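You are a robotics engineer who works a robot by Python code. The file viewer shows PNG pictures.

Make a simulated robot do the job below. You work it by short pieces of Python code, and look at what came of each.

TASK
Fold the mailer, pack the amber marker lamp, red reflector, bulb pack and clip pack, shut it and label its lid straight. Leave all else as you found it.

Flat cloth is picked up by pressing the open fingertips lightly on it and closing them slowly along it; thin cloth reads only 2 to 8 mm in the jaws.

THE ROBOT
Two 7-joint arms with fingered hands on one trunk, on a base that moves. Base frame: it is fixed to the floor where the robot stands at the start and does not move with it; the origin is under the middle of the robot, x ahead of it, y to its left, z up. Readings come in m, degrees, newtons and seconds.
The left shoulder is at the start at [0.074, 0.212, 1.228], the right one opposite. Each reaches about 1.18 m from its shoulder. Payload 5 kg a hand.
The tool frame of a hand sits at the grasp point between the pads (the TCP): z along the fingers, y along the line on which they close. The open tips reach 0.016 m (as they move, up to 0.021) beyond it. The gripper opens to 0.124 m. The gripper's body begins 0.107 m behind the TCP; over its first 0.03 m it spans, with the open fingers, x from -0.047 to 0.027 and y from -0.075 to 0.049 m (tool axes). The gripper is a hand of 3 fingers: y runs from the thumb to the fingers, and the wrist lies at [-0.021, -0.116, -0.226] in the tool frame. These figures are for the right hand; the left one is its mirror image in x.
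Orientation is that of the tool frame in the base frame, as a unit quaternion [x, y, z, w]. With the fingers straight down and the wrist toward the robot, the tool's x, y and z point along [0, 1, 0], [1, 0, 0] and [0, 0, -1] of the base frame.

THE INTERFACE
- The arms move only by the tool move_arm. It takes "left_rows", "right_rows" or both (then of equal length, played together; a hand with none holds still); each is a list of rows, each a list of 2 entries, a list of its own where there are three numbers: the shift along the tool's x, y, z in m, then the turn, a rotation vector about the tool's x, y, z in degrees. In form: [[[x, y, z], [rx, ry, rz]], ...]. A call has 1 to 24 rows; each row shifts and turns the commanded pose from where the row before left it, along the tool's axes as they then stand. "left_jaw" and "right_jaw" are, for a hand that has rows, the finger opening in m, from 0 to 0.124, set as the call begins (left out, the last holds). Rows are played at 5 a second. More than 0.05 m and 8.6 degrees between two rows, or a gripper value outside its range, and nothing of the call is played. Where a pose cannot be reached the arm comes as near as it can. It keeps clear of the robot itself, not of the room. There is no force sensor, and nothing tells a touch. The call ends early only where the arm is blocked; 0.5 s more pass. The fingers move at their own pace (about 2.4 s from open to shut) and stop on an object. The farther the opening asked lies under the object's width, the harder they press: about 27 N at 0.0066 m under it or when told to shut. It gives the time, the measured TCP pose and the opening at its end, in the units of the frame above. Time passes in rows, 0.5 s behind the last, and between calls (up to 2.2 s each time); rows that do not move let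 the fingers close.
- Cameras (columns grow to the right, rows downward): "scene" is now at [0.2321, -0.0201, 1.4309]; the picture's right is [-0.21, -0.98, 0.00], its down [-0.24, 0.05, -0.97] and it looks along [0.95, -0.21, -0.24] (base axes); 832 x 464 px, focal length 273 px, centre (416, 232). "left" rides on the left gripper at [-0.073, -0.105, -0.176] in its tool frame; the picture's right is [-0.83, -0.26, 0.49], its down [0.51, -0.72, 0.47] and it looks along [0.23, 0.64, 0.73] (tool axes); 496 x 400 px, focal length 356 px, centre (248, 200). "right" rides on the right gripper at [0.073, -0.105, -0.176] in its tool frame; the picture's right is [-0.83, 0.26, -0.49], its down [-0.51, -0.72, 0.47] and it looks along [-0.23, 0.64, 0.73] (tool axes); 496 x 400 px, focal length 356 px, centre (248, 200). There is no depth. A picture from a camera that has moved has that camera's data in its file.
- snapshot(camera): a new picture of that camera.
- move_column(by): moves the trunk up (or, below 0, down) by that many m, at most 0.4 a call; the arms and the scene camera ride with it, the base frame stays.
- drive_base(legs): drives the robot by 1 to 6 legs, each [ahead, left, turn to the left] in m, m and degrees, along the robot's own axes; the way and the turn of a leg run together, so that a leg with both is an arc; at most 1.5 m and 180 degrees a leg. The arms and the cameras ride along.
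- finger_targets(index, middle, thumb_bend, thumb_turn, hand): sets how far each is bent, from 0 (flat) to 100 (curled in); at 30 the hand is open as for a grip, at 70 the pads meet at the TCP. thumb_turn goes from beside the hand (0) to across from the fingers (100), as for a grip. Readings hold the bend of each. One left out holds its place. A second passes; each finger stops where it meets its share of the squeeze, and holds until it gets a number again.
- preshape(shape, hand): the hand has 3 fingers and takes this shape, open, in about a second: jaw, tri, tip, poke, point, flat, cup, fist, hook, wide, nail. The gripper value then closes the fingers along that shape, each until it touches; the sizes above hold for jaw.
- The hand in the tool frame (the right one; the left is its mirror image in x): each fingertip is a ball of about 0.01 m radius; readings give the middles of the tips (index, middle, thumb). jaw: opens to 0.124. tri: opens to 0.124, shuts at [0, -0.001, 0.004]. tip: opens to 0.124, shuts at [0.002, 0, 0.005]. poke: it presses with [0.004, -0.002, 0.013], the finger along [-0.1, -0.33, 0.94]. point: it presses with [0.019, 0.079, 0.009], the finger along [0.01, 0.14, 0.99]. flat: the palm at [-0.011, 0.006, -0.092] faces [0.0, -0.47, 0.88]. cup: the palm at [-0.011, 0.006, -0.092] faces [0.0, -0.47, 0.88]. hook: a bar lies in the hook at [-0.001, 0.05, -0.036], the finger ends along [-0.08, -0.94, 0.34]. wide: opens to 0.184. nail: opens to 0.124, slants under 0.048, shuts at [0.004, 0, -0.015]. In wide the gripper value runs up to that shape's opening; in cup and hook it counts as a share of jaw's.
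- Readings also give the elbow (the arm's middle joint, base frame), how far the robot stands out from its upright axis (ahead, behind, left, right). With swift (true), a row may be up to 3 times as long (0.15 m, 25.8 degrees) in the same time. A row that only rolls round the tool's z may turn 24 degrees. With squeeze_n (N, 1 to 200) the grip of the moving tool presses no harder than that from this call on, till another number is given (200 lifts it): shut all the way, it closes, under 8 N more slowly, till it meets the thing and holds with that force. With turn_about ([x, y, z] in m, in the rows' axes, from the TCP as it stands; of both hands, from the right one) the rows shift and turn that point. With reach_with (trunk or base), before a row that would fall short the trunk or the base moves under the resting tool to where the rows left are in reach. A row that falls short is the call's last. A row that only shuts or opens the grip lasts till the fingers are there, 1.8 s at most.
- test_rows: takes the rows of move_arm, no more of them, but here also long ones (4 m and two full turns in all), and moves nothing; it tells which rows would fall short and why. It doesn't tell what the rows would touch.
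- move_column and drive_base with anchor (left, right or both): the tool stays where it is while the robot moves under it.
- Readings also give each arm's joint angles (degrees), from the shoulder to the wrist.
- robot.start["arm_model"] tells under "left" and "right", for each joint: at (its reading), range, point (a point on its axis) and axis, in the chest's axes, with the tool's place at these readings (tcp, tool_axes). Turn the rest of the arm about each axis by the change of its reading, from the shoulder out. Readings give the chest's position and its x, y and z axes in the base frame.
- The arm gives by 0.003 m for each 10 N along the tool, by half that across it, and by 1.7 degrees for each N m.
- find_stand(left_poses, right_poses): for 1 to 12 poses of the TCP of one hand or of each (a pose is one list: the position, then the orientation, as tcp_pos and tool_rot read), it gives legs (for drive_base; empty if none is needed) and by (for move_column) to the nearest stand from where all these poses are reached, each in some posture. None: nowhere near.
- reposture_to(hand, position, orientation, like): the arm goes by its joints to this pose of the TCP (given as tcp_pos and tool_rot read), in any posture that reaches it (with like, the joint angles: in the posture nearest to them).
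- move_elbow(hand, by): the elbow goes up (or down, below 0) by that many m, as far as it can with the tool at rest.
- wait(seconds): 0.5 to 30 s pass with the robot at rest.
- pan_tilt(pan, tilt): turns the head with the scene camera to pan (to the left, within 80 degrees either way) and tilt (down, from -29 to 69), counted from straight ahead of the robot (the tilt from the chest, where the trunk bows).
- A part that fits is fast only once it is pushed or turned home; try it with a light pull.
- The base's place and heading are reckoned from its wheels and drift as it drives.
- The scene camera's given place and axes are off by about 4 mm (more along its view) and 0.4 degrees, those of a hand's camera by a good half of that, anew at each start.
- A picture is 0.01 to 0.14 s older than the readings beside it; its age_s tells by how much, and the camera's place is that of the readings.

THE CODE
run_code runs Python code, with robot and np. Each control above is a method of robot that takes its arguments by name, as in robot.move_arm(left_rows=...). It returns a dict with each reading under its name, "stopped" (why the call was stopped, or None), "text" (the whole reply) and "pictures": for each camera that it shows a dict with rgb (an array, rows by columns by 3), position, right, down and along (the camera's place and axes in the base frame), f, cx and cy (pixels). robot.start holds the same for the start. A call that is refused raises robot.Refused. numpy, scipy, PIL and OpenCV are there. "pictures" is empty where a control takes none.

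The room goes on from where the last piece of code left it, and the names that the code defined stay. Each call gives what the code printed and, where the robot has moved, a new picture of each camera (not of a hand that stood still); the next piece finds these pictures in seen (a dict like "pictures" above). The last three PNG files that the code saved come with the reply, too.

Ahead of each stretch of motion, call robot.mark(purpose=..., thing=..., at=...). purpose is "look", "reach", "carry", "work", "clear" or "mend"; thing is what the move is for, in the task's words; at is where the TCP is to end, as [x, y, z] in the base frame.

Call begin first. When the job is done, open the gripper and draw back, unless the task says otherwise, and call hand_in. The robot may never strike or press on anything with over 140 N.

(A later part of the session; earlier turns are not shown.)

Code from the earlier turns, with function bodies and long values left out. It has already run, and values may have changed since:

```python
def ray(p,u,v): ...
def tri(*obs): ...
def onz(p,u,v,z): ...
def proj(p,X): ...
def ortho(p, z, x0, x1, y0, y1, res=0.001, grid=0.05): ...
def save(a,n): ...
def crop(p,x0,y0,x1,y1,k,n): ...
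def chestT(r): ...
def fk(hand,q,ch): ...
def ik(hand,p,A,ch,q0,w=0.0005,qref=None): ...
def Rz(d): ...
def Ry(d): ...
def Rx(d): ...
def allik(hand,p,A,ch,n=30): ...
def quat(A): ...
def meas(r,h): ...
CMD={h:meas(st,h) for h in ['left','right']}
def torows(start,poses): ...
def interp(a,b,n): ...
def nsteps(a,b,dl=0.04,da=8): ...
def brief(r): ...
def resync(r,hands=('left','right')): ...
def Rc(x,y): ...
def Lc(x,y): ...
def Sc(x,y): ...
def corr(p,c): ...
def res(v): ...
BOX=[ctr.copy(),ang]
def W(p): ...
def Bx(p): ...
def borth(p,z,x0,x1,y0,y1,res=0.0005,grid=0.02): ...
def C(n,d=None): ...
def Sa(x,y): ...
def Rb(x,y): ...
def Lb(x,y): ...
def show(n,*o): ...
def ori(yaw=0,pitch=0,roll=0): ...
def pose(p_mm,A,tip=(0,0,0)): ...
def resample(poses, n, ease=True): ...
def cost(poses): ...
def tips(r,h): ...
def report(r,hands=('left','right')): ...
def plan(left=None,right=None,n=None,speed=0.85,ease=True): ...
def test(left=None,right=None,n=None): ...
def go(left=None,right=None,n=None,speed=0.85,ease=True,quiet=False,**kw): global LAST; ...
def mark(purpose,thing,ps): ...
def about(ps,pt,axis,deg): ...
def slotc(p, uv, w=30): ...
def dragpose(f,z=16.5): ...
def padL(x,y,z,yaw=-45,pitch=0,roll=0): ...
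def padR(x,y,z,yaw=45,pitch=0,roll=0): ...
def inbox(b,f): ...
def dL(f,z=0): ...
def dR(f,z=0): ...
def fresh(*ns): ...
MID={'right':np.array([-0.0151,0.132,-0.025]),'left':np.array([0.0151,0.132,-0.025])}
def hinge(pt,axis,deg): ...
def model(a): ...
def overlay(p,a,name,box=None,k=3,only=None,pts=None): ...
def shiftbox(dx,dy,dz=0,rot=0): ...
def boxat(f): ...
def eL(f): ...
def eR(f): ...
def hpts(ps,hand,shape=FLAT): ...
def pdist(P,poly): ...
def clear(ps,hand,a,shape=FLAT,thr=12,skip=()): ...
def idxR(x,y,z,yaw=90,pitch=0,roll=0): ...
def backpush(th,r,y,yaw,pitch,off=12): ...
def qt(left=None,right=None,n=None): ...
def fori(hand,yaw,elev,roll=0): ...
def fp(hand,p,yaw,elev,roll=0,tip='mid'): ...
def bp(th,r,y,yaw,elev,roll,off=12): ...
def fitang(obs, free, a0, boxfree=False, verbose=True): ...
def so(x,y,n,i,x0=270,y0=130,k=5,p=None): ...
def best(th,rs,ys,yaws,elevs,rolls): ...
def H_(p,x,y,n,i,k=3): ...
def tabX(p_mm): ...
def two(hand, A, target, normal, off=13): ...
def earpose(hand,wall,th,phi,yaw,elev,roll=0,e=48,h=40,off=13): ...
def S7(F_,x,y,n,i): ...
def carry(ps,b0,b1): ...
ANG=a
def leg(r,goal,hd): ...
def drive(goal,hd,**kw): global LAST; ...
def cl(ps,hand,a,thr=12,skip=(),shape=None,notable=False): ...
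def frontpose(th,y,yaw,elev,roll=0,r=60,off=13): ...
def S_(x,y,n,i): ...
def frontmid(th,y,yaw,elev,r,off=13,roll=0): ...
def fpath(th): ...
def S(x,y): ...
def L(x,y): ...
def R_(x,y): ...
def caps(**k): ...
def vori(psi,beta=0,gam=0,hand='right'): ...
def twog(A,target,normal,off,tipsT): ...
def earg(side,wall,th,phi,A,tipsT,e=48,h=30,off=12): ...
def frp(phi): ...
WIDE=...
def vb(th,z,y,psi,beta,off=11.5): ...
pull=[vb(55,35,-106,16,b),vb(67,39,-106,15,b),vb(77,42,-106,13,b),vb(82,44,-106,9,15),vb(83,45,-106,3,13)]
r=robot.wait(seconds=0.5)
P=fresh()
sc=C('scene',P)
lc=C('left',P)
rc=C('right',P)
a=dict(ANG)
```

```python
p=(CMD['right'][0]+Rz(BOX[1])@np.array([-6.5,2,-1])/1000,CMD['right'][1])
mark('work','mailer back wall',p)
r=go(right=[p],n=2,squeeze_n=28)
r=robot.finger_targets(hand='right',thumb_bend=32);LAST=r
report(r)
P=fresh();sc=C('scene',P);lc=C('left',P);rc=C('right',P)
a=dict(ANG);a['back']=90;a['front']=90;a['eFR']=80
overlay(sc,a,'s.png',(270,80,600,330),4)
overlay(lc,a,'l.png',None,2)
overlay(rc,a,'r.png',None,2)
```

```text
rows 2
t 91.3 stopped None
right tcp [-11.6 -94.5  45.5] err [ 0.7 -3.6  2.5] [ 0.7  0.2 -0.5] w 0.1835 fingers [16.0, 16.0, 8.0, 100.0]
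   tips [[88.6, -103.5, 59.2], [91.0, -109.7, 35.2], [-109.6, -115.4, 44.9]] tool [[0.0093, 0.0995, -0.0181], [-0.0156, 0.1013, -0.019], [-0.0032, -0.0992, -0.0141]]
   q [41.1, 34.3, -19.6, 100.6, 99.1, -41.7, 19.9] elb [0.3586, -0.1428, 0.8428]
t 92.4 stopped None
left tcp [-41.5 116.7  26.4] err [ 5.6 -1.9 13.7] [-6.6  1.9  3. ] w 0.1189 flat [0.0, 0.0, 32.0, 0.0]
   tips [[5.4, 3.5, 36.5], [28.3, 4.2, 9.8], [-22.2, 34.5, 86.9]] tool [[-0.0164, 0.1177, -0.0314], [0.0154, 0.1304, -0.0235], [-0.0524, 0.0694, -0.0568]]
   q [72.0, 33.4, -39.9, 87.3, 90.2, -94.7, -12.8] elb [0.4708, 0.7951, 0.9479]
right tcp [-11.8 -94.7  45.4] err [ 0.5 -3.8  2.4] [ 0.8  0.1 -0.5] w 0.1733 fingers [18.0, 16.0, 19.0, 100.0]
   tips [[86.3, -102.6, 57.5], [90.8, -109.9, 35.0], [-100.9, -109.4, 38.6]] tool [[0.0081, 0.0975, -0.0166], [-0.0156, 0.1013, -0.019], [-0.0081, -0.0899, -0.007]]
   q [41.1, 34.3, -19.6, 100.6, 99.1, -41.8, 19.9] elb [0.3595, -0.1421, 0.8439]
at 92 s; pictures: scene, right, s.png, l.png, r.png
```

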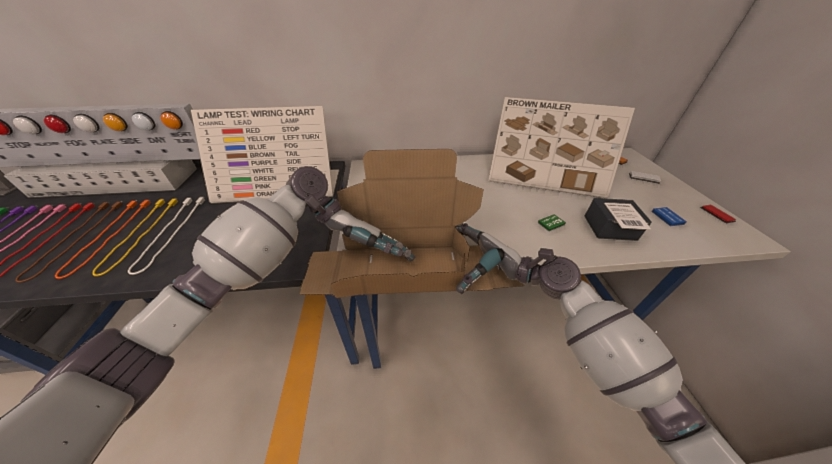

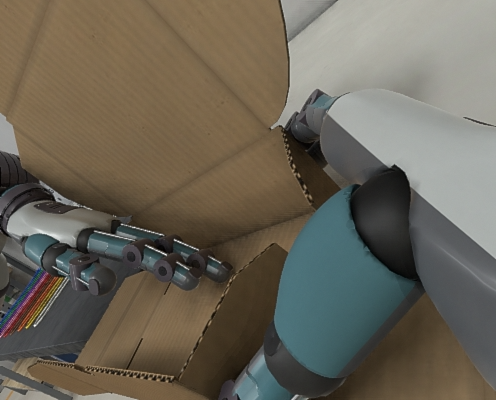

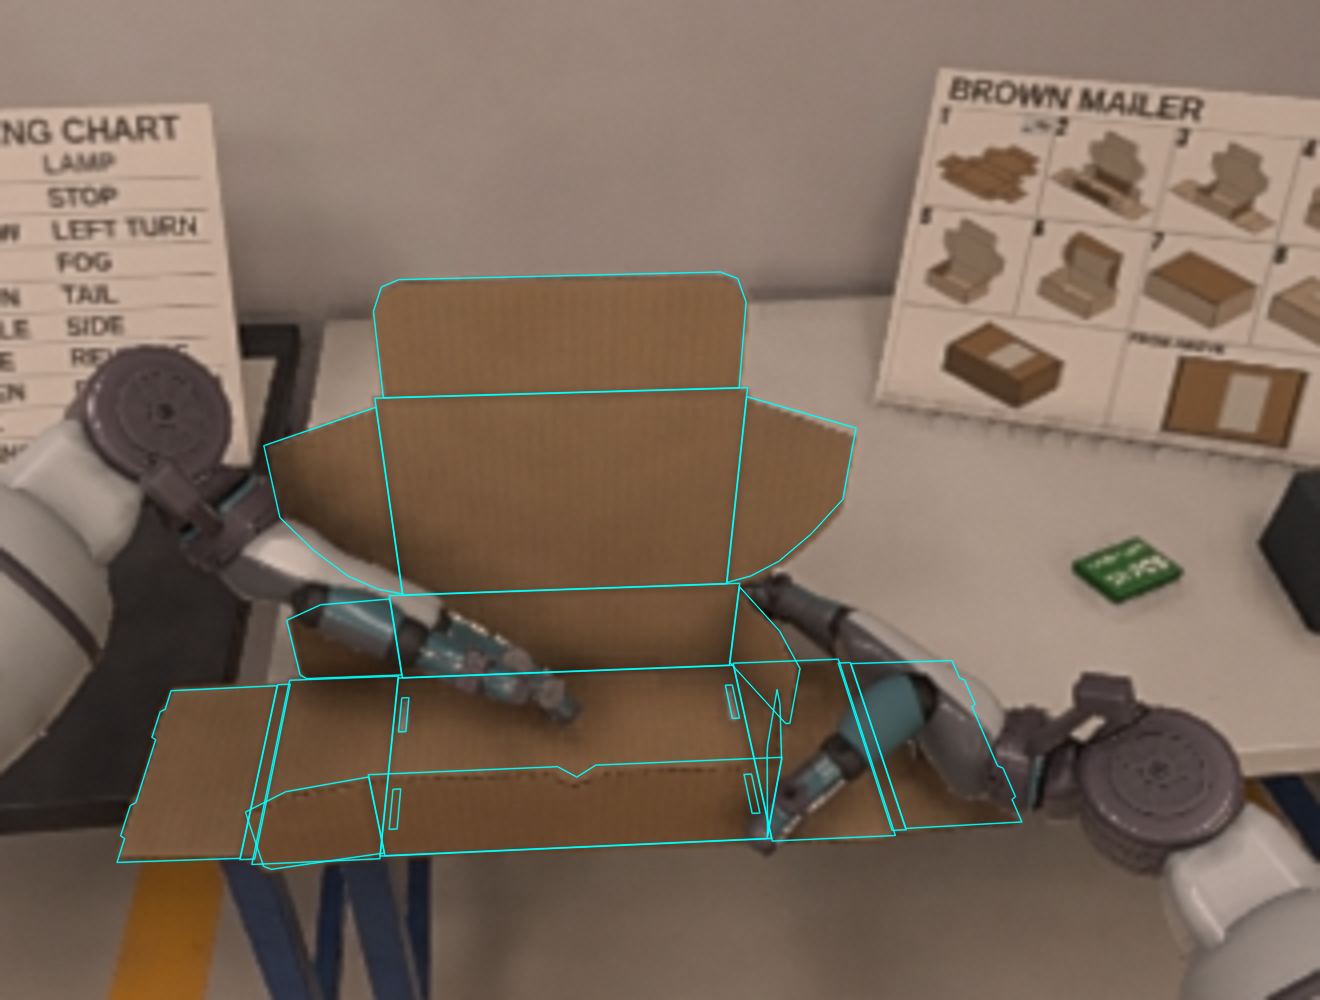

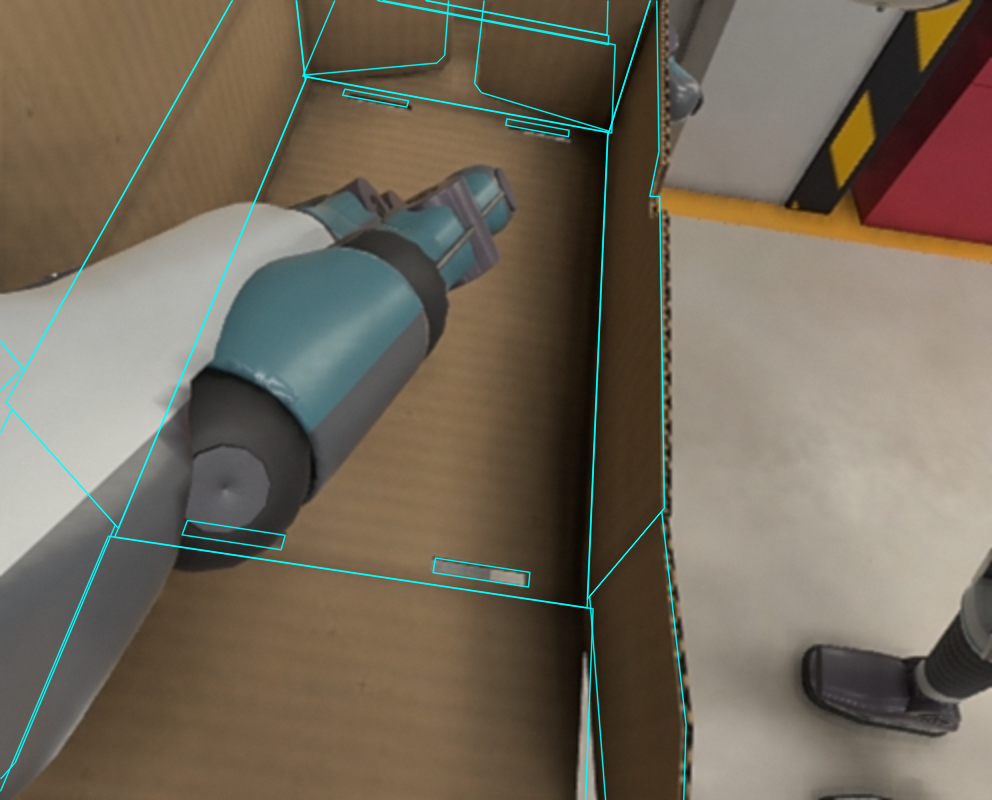

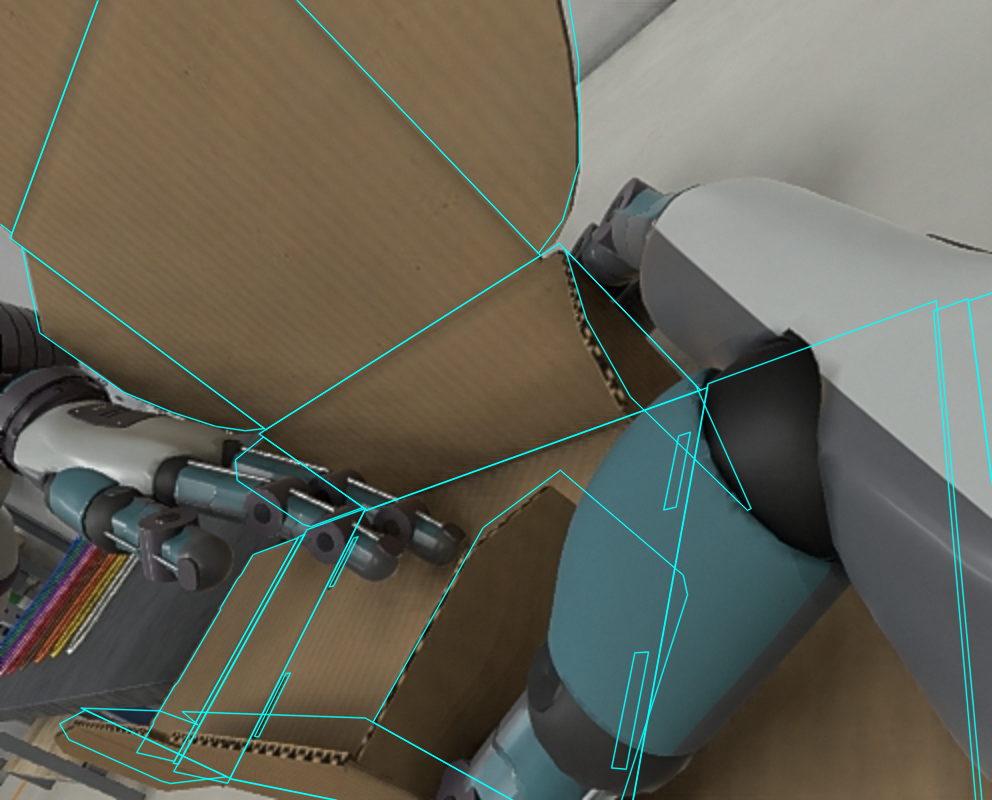

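```python
r=robot.finger_targets(hand='right',thumb_bend=36,middle=26);LAST=r
report(r)
print(r['text'][:300])
P=fresh();sc=C('scene',P);lc=C('left',P);rc=C('right',P)
a=dict(ANG);a['back']=90;a['front']=90;a['eFR']=80
overlay(sc,a,'s.png',(270,80,600,330),4)
overlay(lc,a,'l.png',None,2)
overlay(rc,a,'r.png',None,2)
```

```text
t 93.7 stopped None
left tcp [-42.5 115.4  25.1] err [ 4.6 -3.2 12.4] [-6.6  1.9  2.9] w 0.1189 flat [0.0, 0.0, 32.0, 0.0]
   tips [[4.6, 2.3, 35.1], [28.0, 1.7, 9.5], [-23.2, 33.2, 85.6]] tool [[-0.0164, 0.1177, -0.0314], [0.0147, 0.1316, -0.0247], [-0.0524, 0.0694, -0.0568]]
   q [72.0, 33.4, -40.0, 87.4, 90.1, -94.7, -12.6] elb [0.4708, 0.7951, 0.9479]
right tcp [-15.1 -94.8  44.4] err [-2.8 -3.9  1.4] [ 0.5 -0.1 -0.4] w 0.1626 fingers [19.0, 20.0, 17.0, 100.0]
   tips [[81.1, -101.9, 55.5], [80.3, -93.9, 30.1], [-96.5, -104.5, 34.7]] tool [[0.0073, 0.0956, -0.0152], [-0.0156, 0.0952, -0.0016], [-0.0101, -0.0819, -0.0023]]
   q [40.9, 34.5, -19.6, 101.0, 98.7, -41.5, 20.4] elb [0.3556, -0.1429, 0.8449]
time_s: 93.7
left_tcp_pos: [0.7718, 0.4816, 0.8456]
left_tool_rot: [0.914, 0.259, -0.312, -0.025]
left_width: 0.1189
left_shape: flat
left_bend: [0.0, 0.0, 32.0, 0.0]
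left_fingertips: [[-0.0164, 0.1177, -0.0314], [0.0147, 0.1316, -0.0247], [-0.0524, 0.0694, -0.0568]]
left_joint angles: [72.0, 33.4,
at 94 s; pictures: scene, right, s.png, l.png, r.png
```

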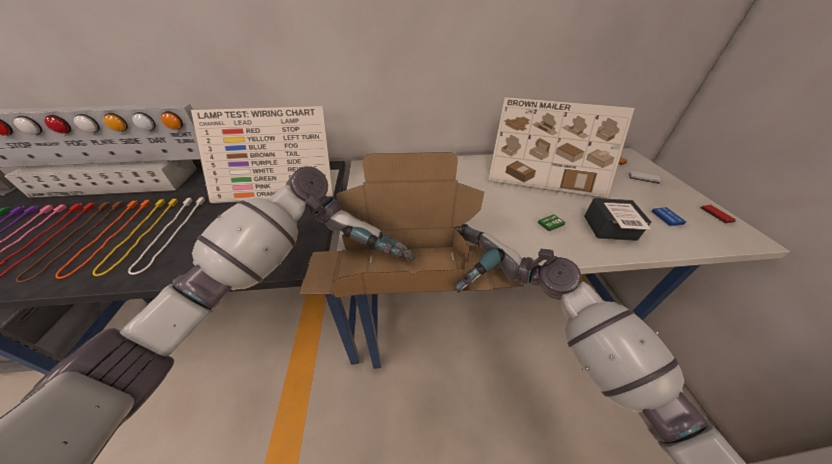

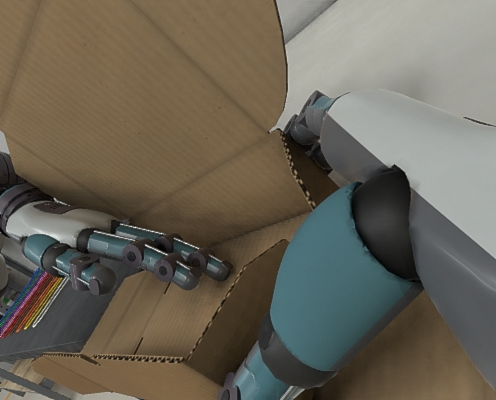

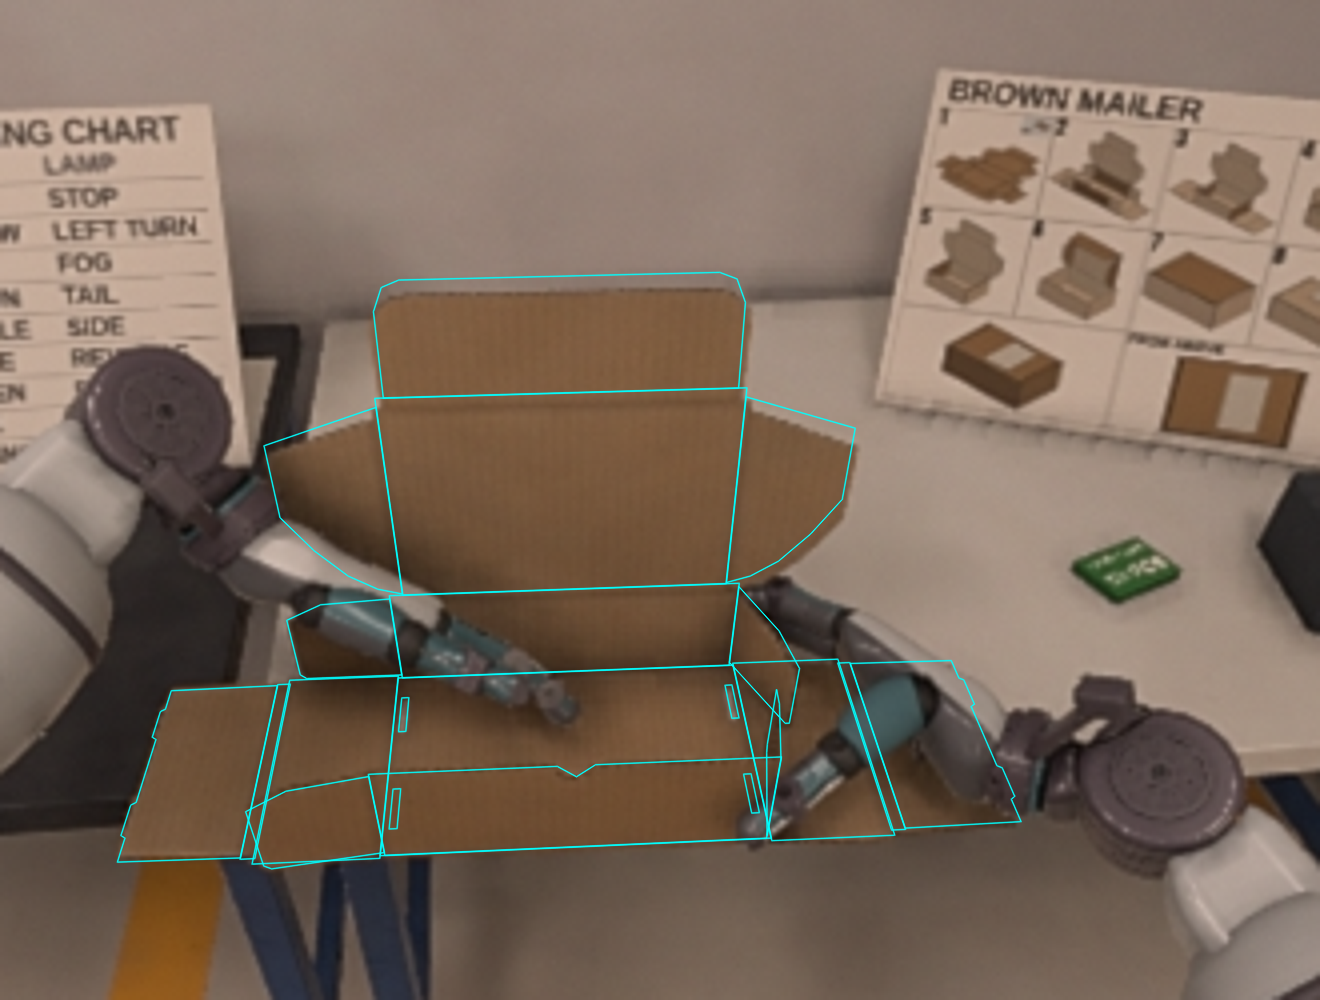

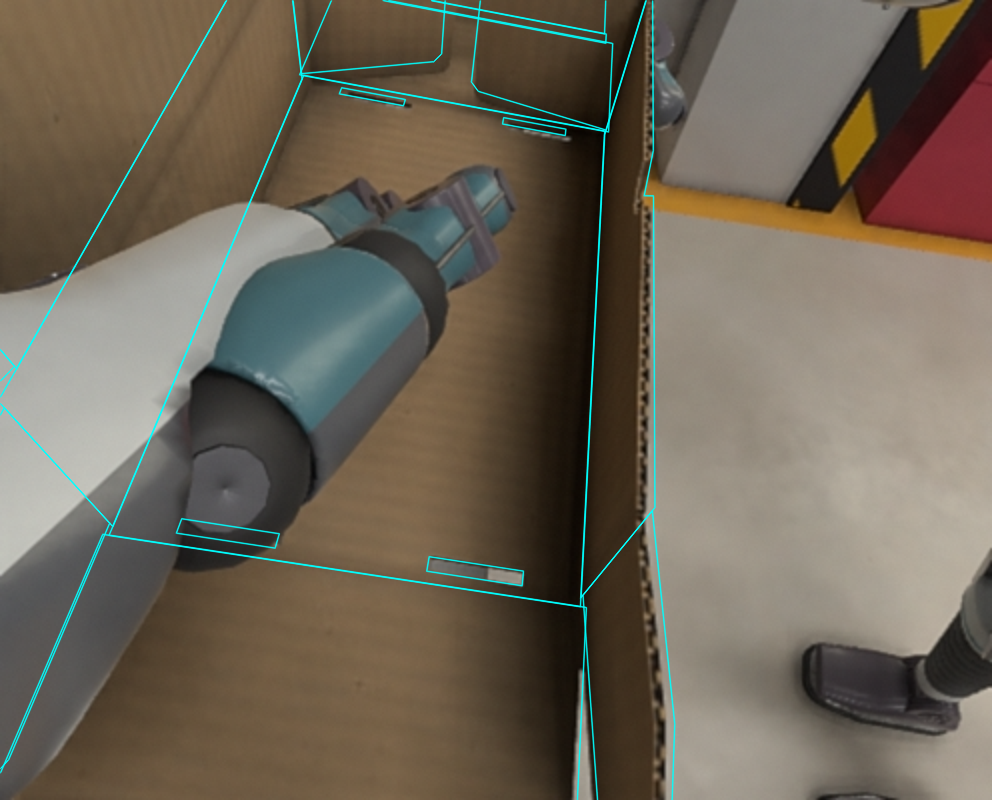

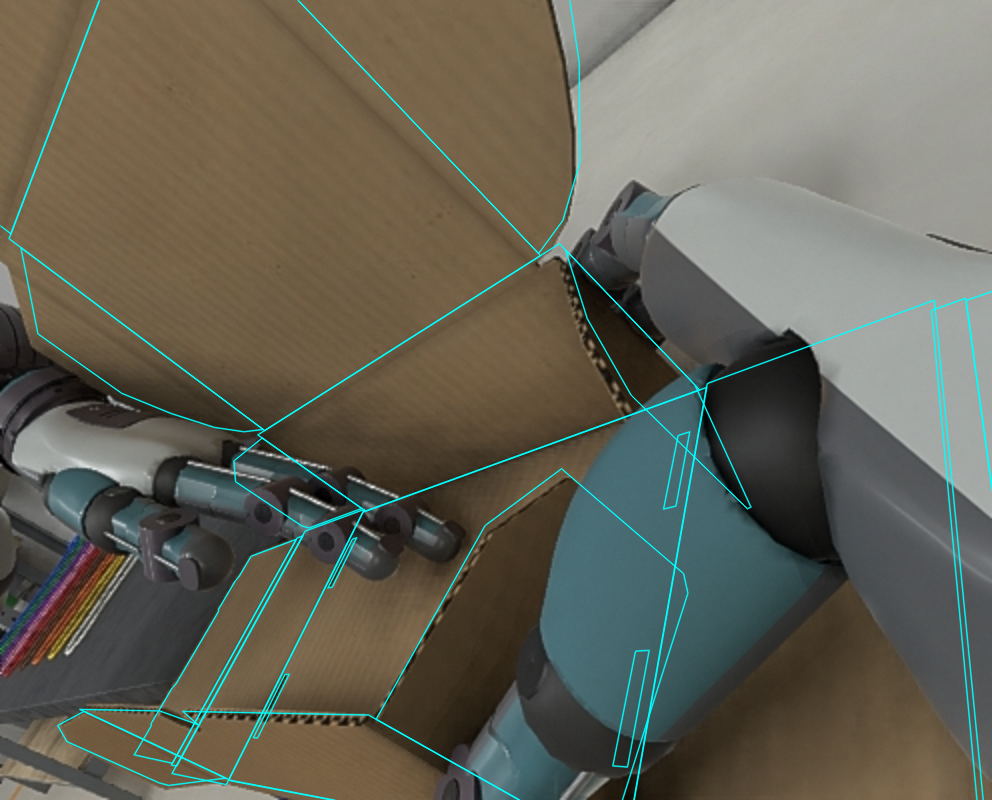

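```python
obs=[H_(lc,345,92,'slotBR',3,2),H_(lc,410,105,'slotBR',2,2),H_(lc,510,128,'slotFR',2,2),H_(lc,570,139,'slotFR',3,2),H_(lc,428,557,'slotFL',1,2),H_(lc,524,571,'slotFL',0,2),
     H_(lc,640,520,'front',1,2),H_(rc,372,720,'front',5,2),H_(rc,562,260,'back',2,2),H_(rc,263,440,'back',1,2)]
a2,b2=fitang(obs,['front','back'],a,True)
for n,uv in dict(chartR=(329,193),chartL=(206,203),blackFR=(328,292),blackFL=(200,290),whiteFL=(336,282),lead=(201,202),lead2=(130,270)).items():
    print(n,(Bx(onz(sc,*uv,0.8185))*1000).round())
```

```text
{'front': np.float64(92.3), 'back': np.float64(92.3), 'dx': np.float64(-1.6), 'dy': np.float64(0.8), 'rot': np.float64(-0.9)} res [ 1.6 -1.8  0.8 -2.1 -0.1 -4.   1.  -3.5 -0.2  1.2 -1.   2.2  0.1 -3.8 -4.8 -1.8 -3.6 -2.4 -3.9 -0.9]
chartR [380. 293.  -2.]
chartL [340. 715.  -2.]
blackFR [-65. 215.  -2.]
blackFL [-42. 537.  -2.]
whiteFL [-35. 200.  -2.]
lead [348. 735.  -2.]
lead2 [ 36. 760.  -2.]
at 94 s; pictures: none, as the robot has not moved
```

```python
BOX[:]=b2;ANG.update(front=92,back=92.3,eFR=80,lid=0)
for n,uv in dict(black1=(270,279),black2=(300,278),black3=(100,293),white1=(530,254),white2=(595,251)).items():
    print(n,(Bx(onz(sc,*uv,0.8185))*1000).round())
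def vl(x,y,z,psi=3,beta=15): return pose([x,y,z],vori(psi,beta,hand='left'))
mid=fp('left',[10,60,75],-85,-36,-52)
mid2=fp('left',[20,190,95],-60,-25,-65)
pre=vl(-12,215,55)
lp=[fp('left',[26,8,25],-90,-40,-48),mid,mid2,pre]
print(qt(left=lp))
P_,n=plan(lp,None)
print(n)
for p in P_['left']: print((Bx(p[0]+p[1]@MID['left'])*1000).round(),cl(p,'left',ANG))
print(cl(pre,'left',ANG,shape=WIDE),cl(vl(-8,163,47),'left',ANG,shape=WIDE))
print(qt(left=lp+[vl(-8,163,47),vl(0,130,45)]))
```

```text
black1 [-20. 372.  -2.]
black2 [-20. 295.  -2.]
black3 [-48. 780.  -2.]
white1 [  43. -337.   -2.]
white2 [  47. -528.   -2.]
(14, 'ok')
14
[24.  7.  5.] [(-27, 'wrist', 'dL'), (-5, 'mid', 'base'), (-3, 'mid', 'table'), (3, 'palmA', 'dL')]
[21. 25. 41.] [(1, 'wrist', 'dL')]
[11. 56. 72.] []
[14. 82. 80.] []
[ 17. 108.  85.] []
[ 19. 135.  89.] []
[ 20. 163.  93.] []
[ 21. 190.  95.] []
[ 43. 198.  87.] []
[ 64. 206.  79.] []
[ 83. 215.  71.] []
[101. 224.  61.] []
[114. 232.  52.] []
[121. 236.  47.] []
[] [(4, 'th1', 'eFL'), (4, 'th2', 'eFL'), (5, 'idx1', 'eBL'), (6, 'idx2', 'eBL'), (10, 'mid2', 'eBL')]
(17, 'ok')
at 94 s; pictures: scene
```

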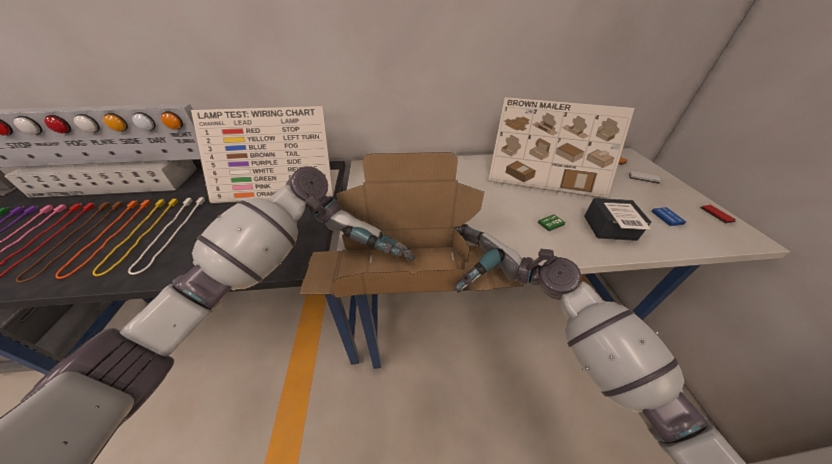

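```python
lp=[fp('left',[25,9,22],-84,-38,-48),fp('left',[10,60,75],-80,-35,-52),mid2,vl(-12,205,54)]
print(qt(left=lp))
P_,n=plan(lp,None)
print([cl(p,'left',ANG) for p in P_['left']])
pr=(CMD['right'][0]+np.array([0,0,-0.003]),CMD['right'][1])
mark('reach','mailer left ears',vl(-8,163,47))
r=go(left=lp,right=[pr],n=14,quiet=True)
r=robot.preshape(shape='wide',hand='left');LAST=r
report(r)
P=fresh();sc=C('scene',P);lc=C('left',P);rc=C('right',P)
overlay(sc,ANG,'s.png',(230,80,600,330),4)
overlay(lc,ANG,'l.png',None,2)
overlay(rc,ANG,'r.png',None,2)
```

```text
(14, 'ok')
[[(-16, 'wrist', 'dL'), (-8, 'mid', 'base'), (-6, 'mid', 'table')], [], [], [], [], [], [], [], [], [], [], [], [], []]
t 98.6 stopped None
left tcp [-11.6 206.2  53.2] err [ 0.4  1.2 -0.8] [0.2 0.2 0.1] w 0.1529 wide [14.0, 15.0, 2.0, 77.0]
   tips [[90.2, 216.7, 67.2], [94.6, 221.7, 43.8], [-102.5, 217.2, 69.6]] tool [[-0.0091, 0.1011, -0.0192], [0.0148, 0.1051, -0.0181], [-0.0144, -0.0914, -0.01]]
   q [32.8, 40.3, -7.0, 102.4, 103.2, -44.8, 17.8] elb [0.2262, 0.8388, 0.8658]
right tcp [ -8.5 -90.5  43.5] err [0.7 1.4 3.5] [-0.1 -0.  -0.7] w 0.1609 fingers [20.0, 19.0, 16.0, 100.0]
   tips [[85.8, -97.1, 54.8], [85.3, -86.9, 31.1], [-89.1, -99.4, 36.1]] tool [[0.0069, 0.0937, -0.0151], [-0.0139, 0.0936, 0.0002], [-0.007, -0.0811, -0.0018]]
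   q [40.6, 34.1, -19.8, 101.2, 98.1, -40.6, 20.2] elb [0.3566, -0.1417, 0.8431]
at 99 s; pictures: scene, right, left, s.png, l.png, r.png
```

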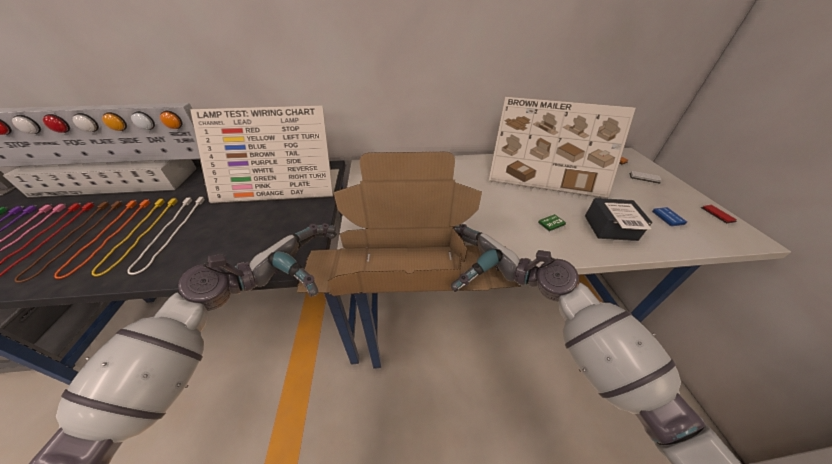

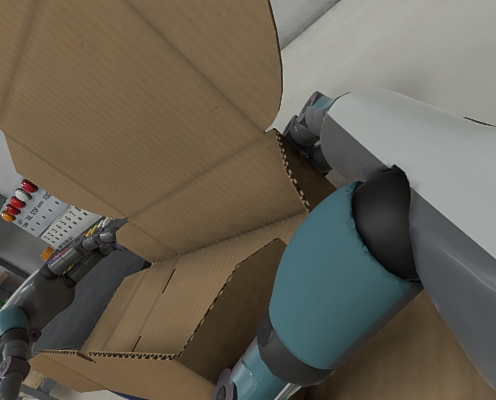

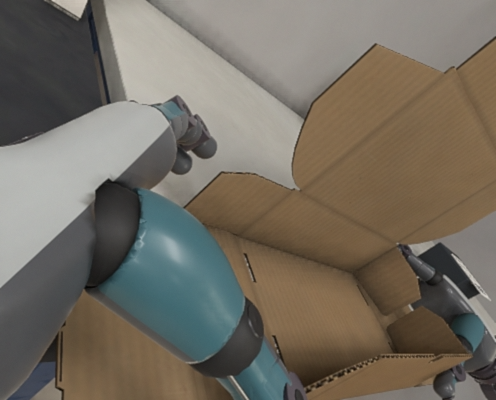

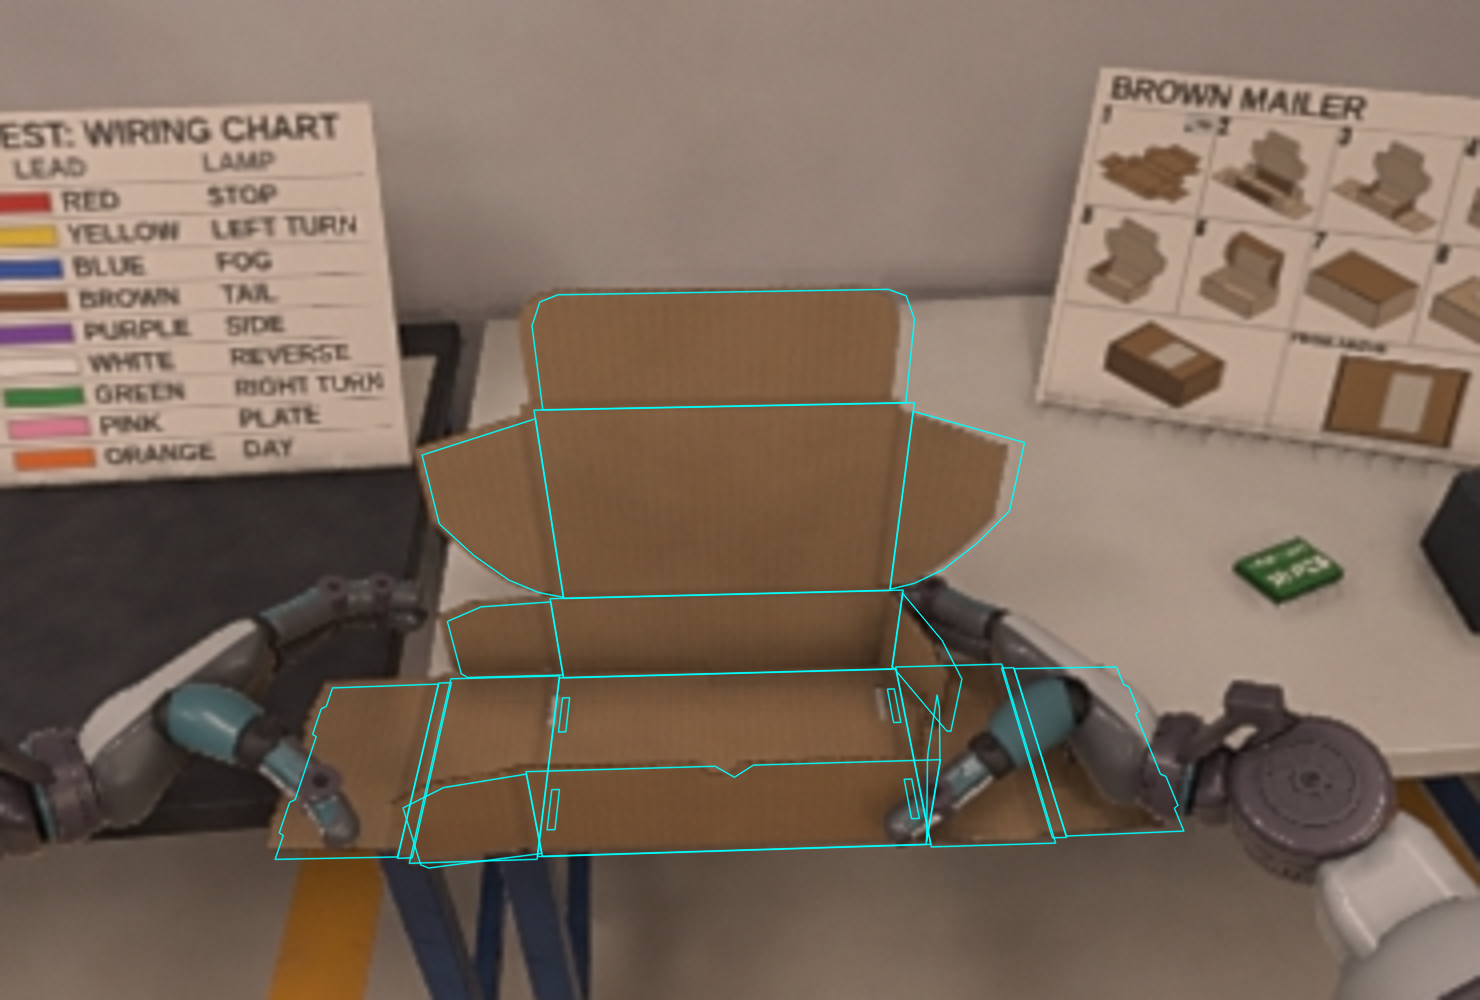

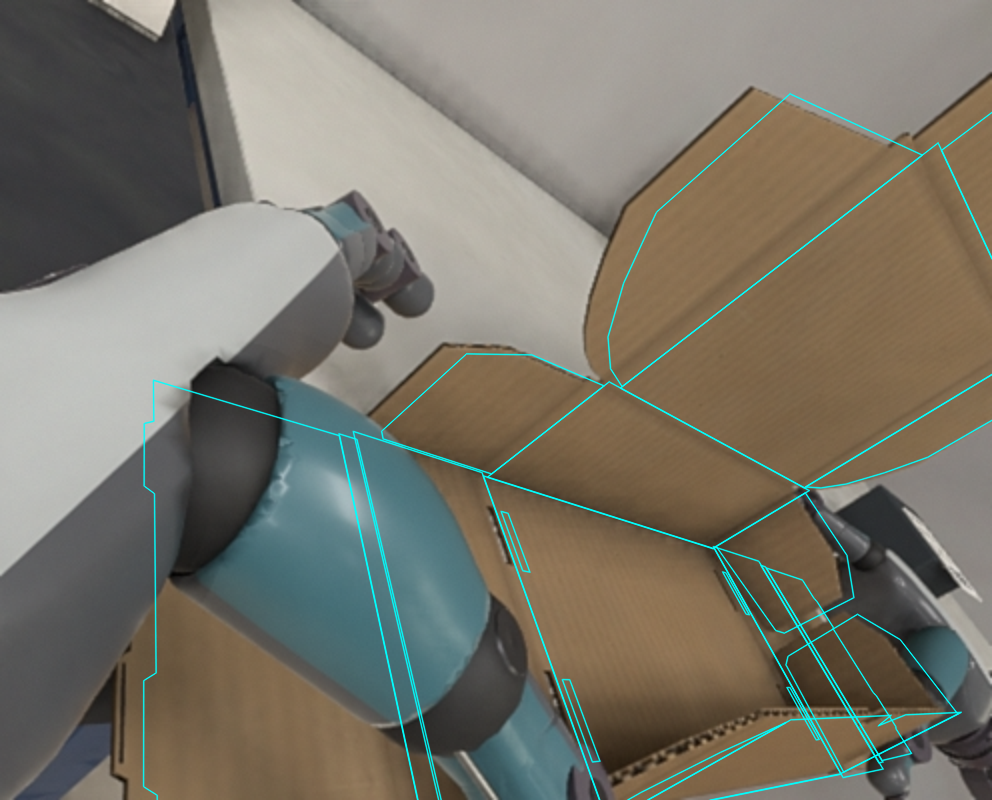

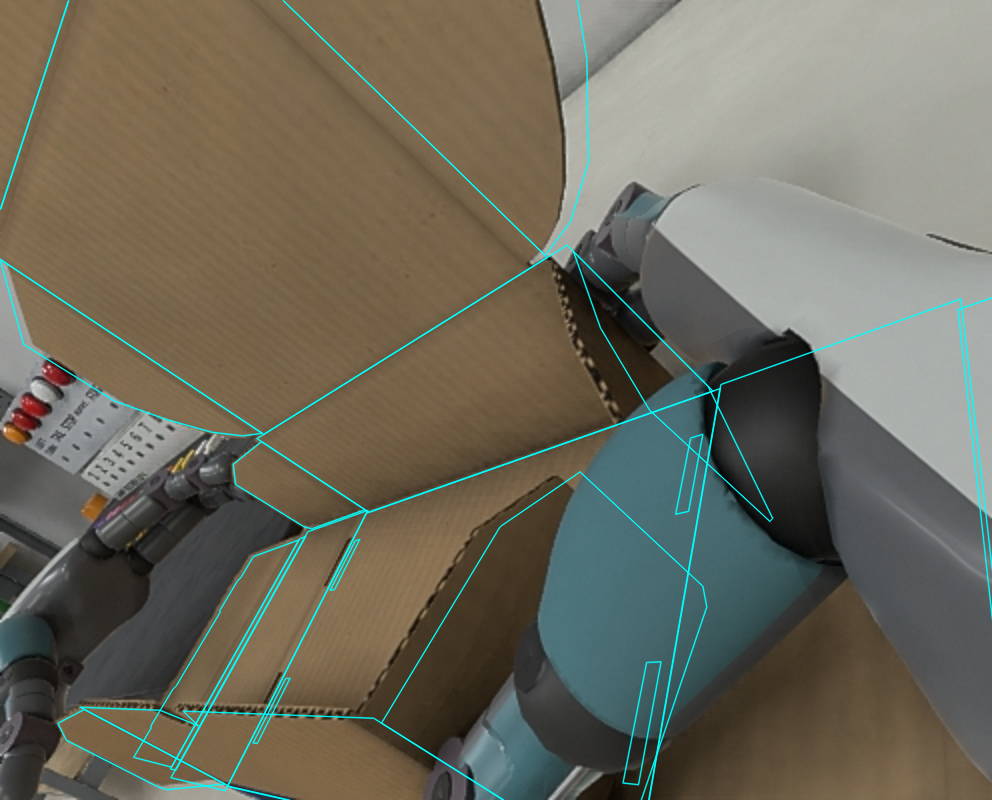

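```python
def S4(x,y,n,i,x0=230,y0=80): return (sc,x0+x/4,y0+y/4,n,i)
obs=[H_(lc,752,87,'dL',5,2),H_(lc,443,343,'eBL',3,2),H_(lc,599,381,'back',1,2),H_(lc,490,507,'slotBL',3,2),H_(lc,958,712,'front',5,2),
     H_(rc,360,711,'front',5,2),H_(rc,552,257,'back',2,2),
     S4(268,848,'iL',1),S4(325,683,'iL',10),S4(1008,445,'dR',5),S4(1180,828,'iR',1),S4(1112,668,'iR',10)]
a2,b2=fitang(obs,['front','back','dL'],ANG,True)
```

```text
{'front': np.float64(93.3), 'back': np.float64(92.8), 'dL': np.float64(-6.4), 'dx': np.float64(0.8), 'dy': np.float64(6.6), 'rot': np.float64(-0.6)} res [ 8.3 -8.7  5.4  0.6  0.5 -2.9  0.4 -1.  -1.  -1.1 -1.6 -0.1  0.4 -1.  -0.9  1.5  0.   0.2  1.9  0.  -1.8  1.5 -0.8  0.2]
at 99 s; pictures: none, as the robot has not moved
```

```python
BOX[:]=b2;ANG.update(front=93,back=92.8,dL=0)
p0=vl(-8,163,46)
mark('reach','mailer left ears',p0)
r=go(left=[p0],n=3,quiet=True)
mark('work','mailer left ears',vl(0,130,44,0))
pp=[vl(-6,163,46),vl(-3,162,46),vl(-1,160,45,2),vl(0,158,45,1),vl(0,156,45,0),vl(0,154,45,0),vl(0,151,45,0),vl(0,148,44,0),vl(0,145,44,0),vl(0,141,44,0),vl(0,137,44,0),vl(0,133,44,0),vl(0,130,44,0),vl(0,129,44,0)]
def goraw(left=None,right=None,quiet=False,**kw):
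    global LAST
    P={h:w for h,w in (('left',left),('right',right)) if w is not None}
    r=robot.move_arm(**{h+'_rows':torows(CMD[h],p) for h,p in P.items()},**kw)
    for h,p in P.items(): CMD[h]=p[-1]
    LAST=r
    if r['stopped'] or 'short' in r['text']: print('!!',r['text'])
    if not quiet: report(r)
    return r
r=goraw(left=pp,left_jaw=0.044)
P=fresh();sc=C('scene',P);lc=C('left',P);rc=C('right',P)
a=dict(ANG);a.update(eFL=94,eBL=94)
overlay(sc,a,'s.png',(230,80,600,330),4)
overlay(lc,a,'l.png',None,2)
overlay(rc,a,'r.png',None,2)
```

```text
t 103.1 stopped None
left tcp [  0.9 135.2  43.7] err [ 0.9  6.2 -0.3] [-0.6 -0.3 -0.3] w 0.0846 wide [46.0, 50.0, 39.0, 99.0]
   tips [[46.8, 128.9, 50.0], [42.2, 134.8, 27.3], [-53.1, 130.1, 41.7]] tool [[-0.0079, 0.0458, 0.005], [0.0155, 0.0413, 0.005], [0.0009, -0.0541, 0.0049]]
   q [35.4, 37.5, -13.7, 104.4, 93.1, -37.2, 26.3] elb [0.2455, 0.8176, 0.8521]
right tcp [ -6.5 -99.5  41.6] err [ 2.5 -1.   1.6] [-0.2 -0.1 -0.5] w 0.1618 fingers [20.0, 20.0, 14.0, 100.0]
   tips [[87.8, -105.4, 52.6], [87.2, -95.2, 28.8], [-87.0, -109.2, 34.5]] tool [[0.0069, 0.0937, -0.0151], [-0.0139, 0.0936, 0.0002], [-0.007, -0.0811, -0.0018]]
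   q [40.6, 34.4, -19.6, 101.2, 98.1, -40.6, 20.5] elb [0.3546, -0.1413, 0.8441]
at 103 s; pictures: scene, right, left, s.png, l.png, r.png
```

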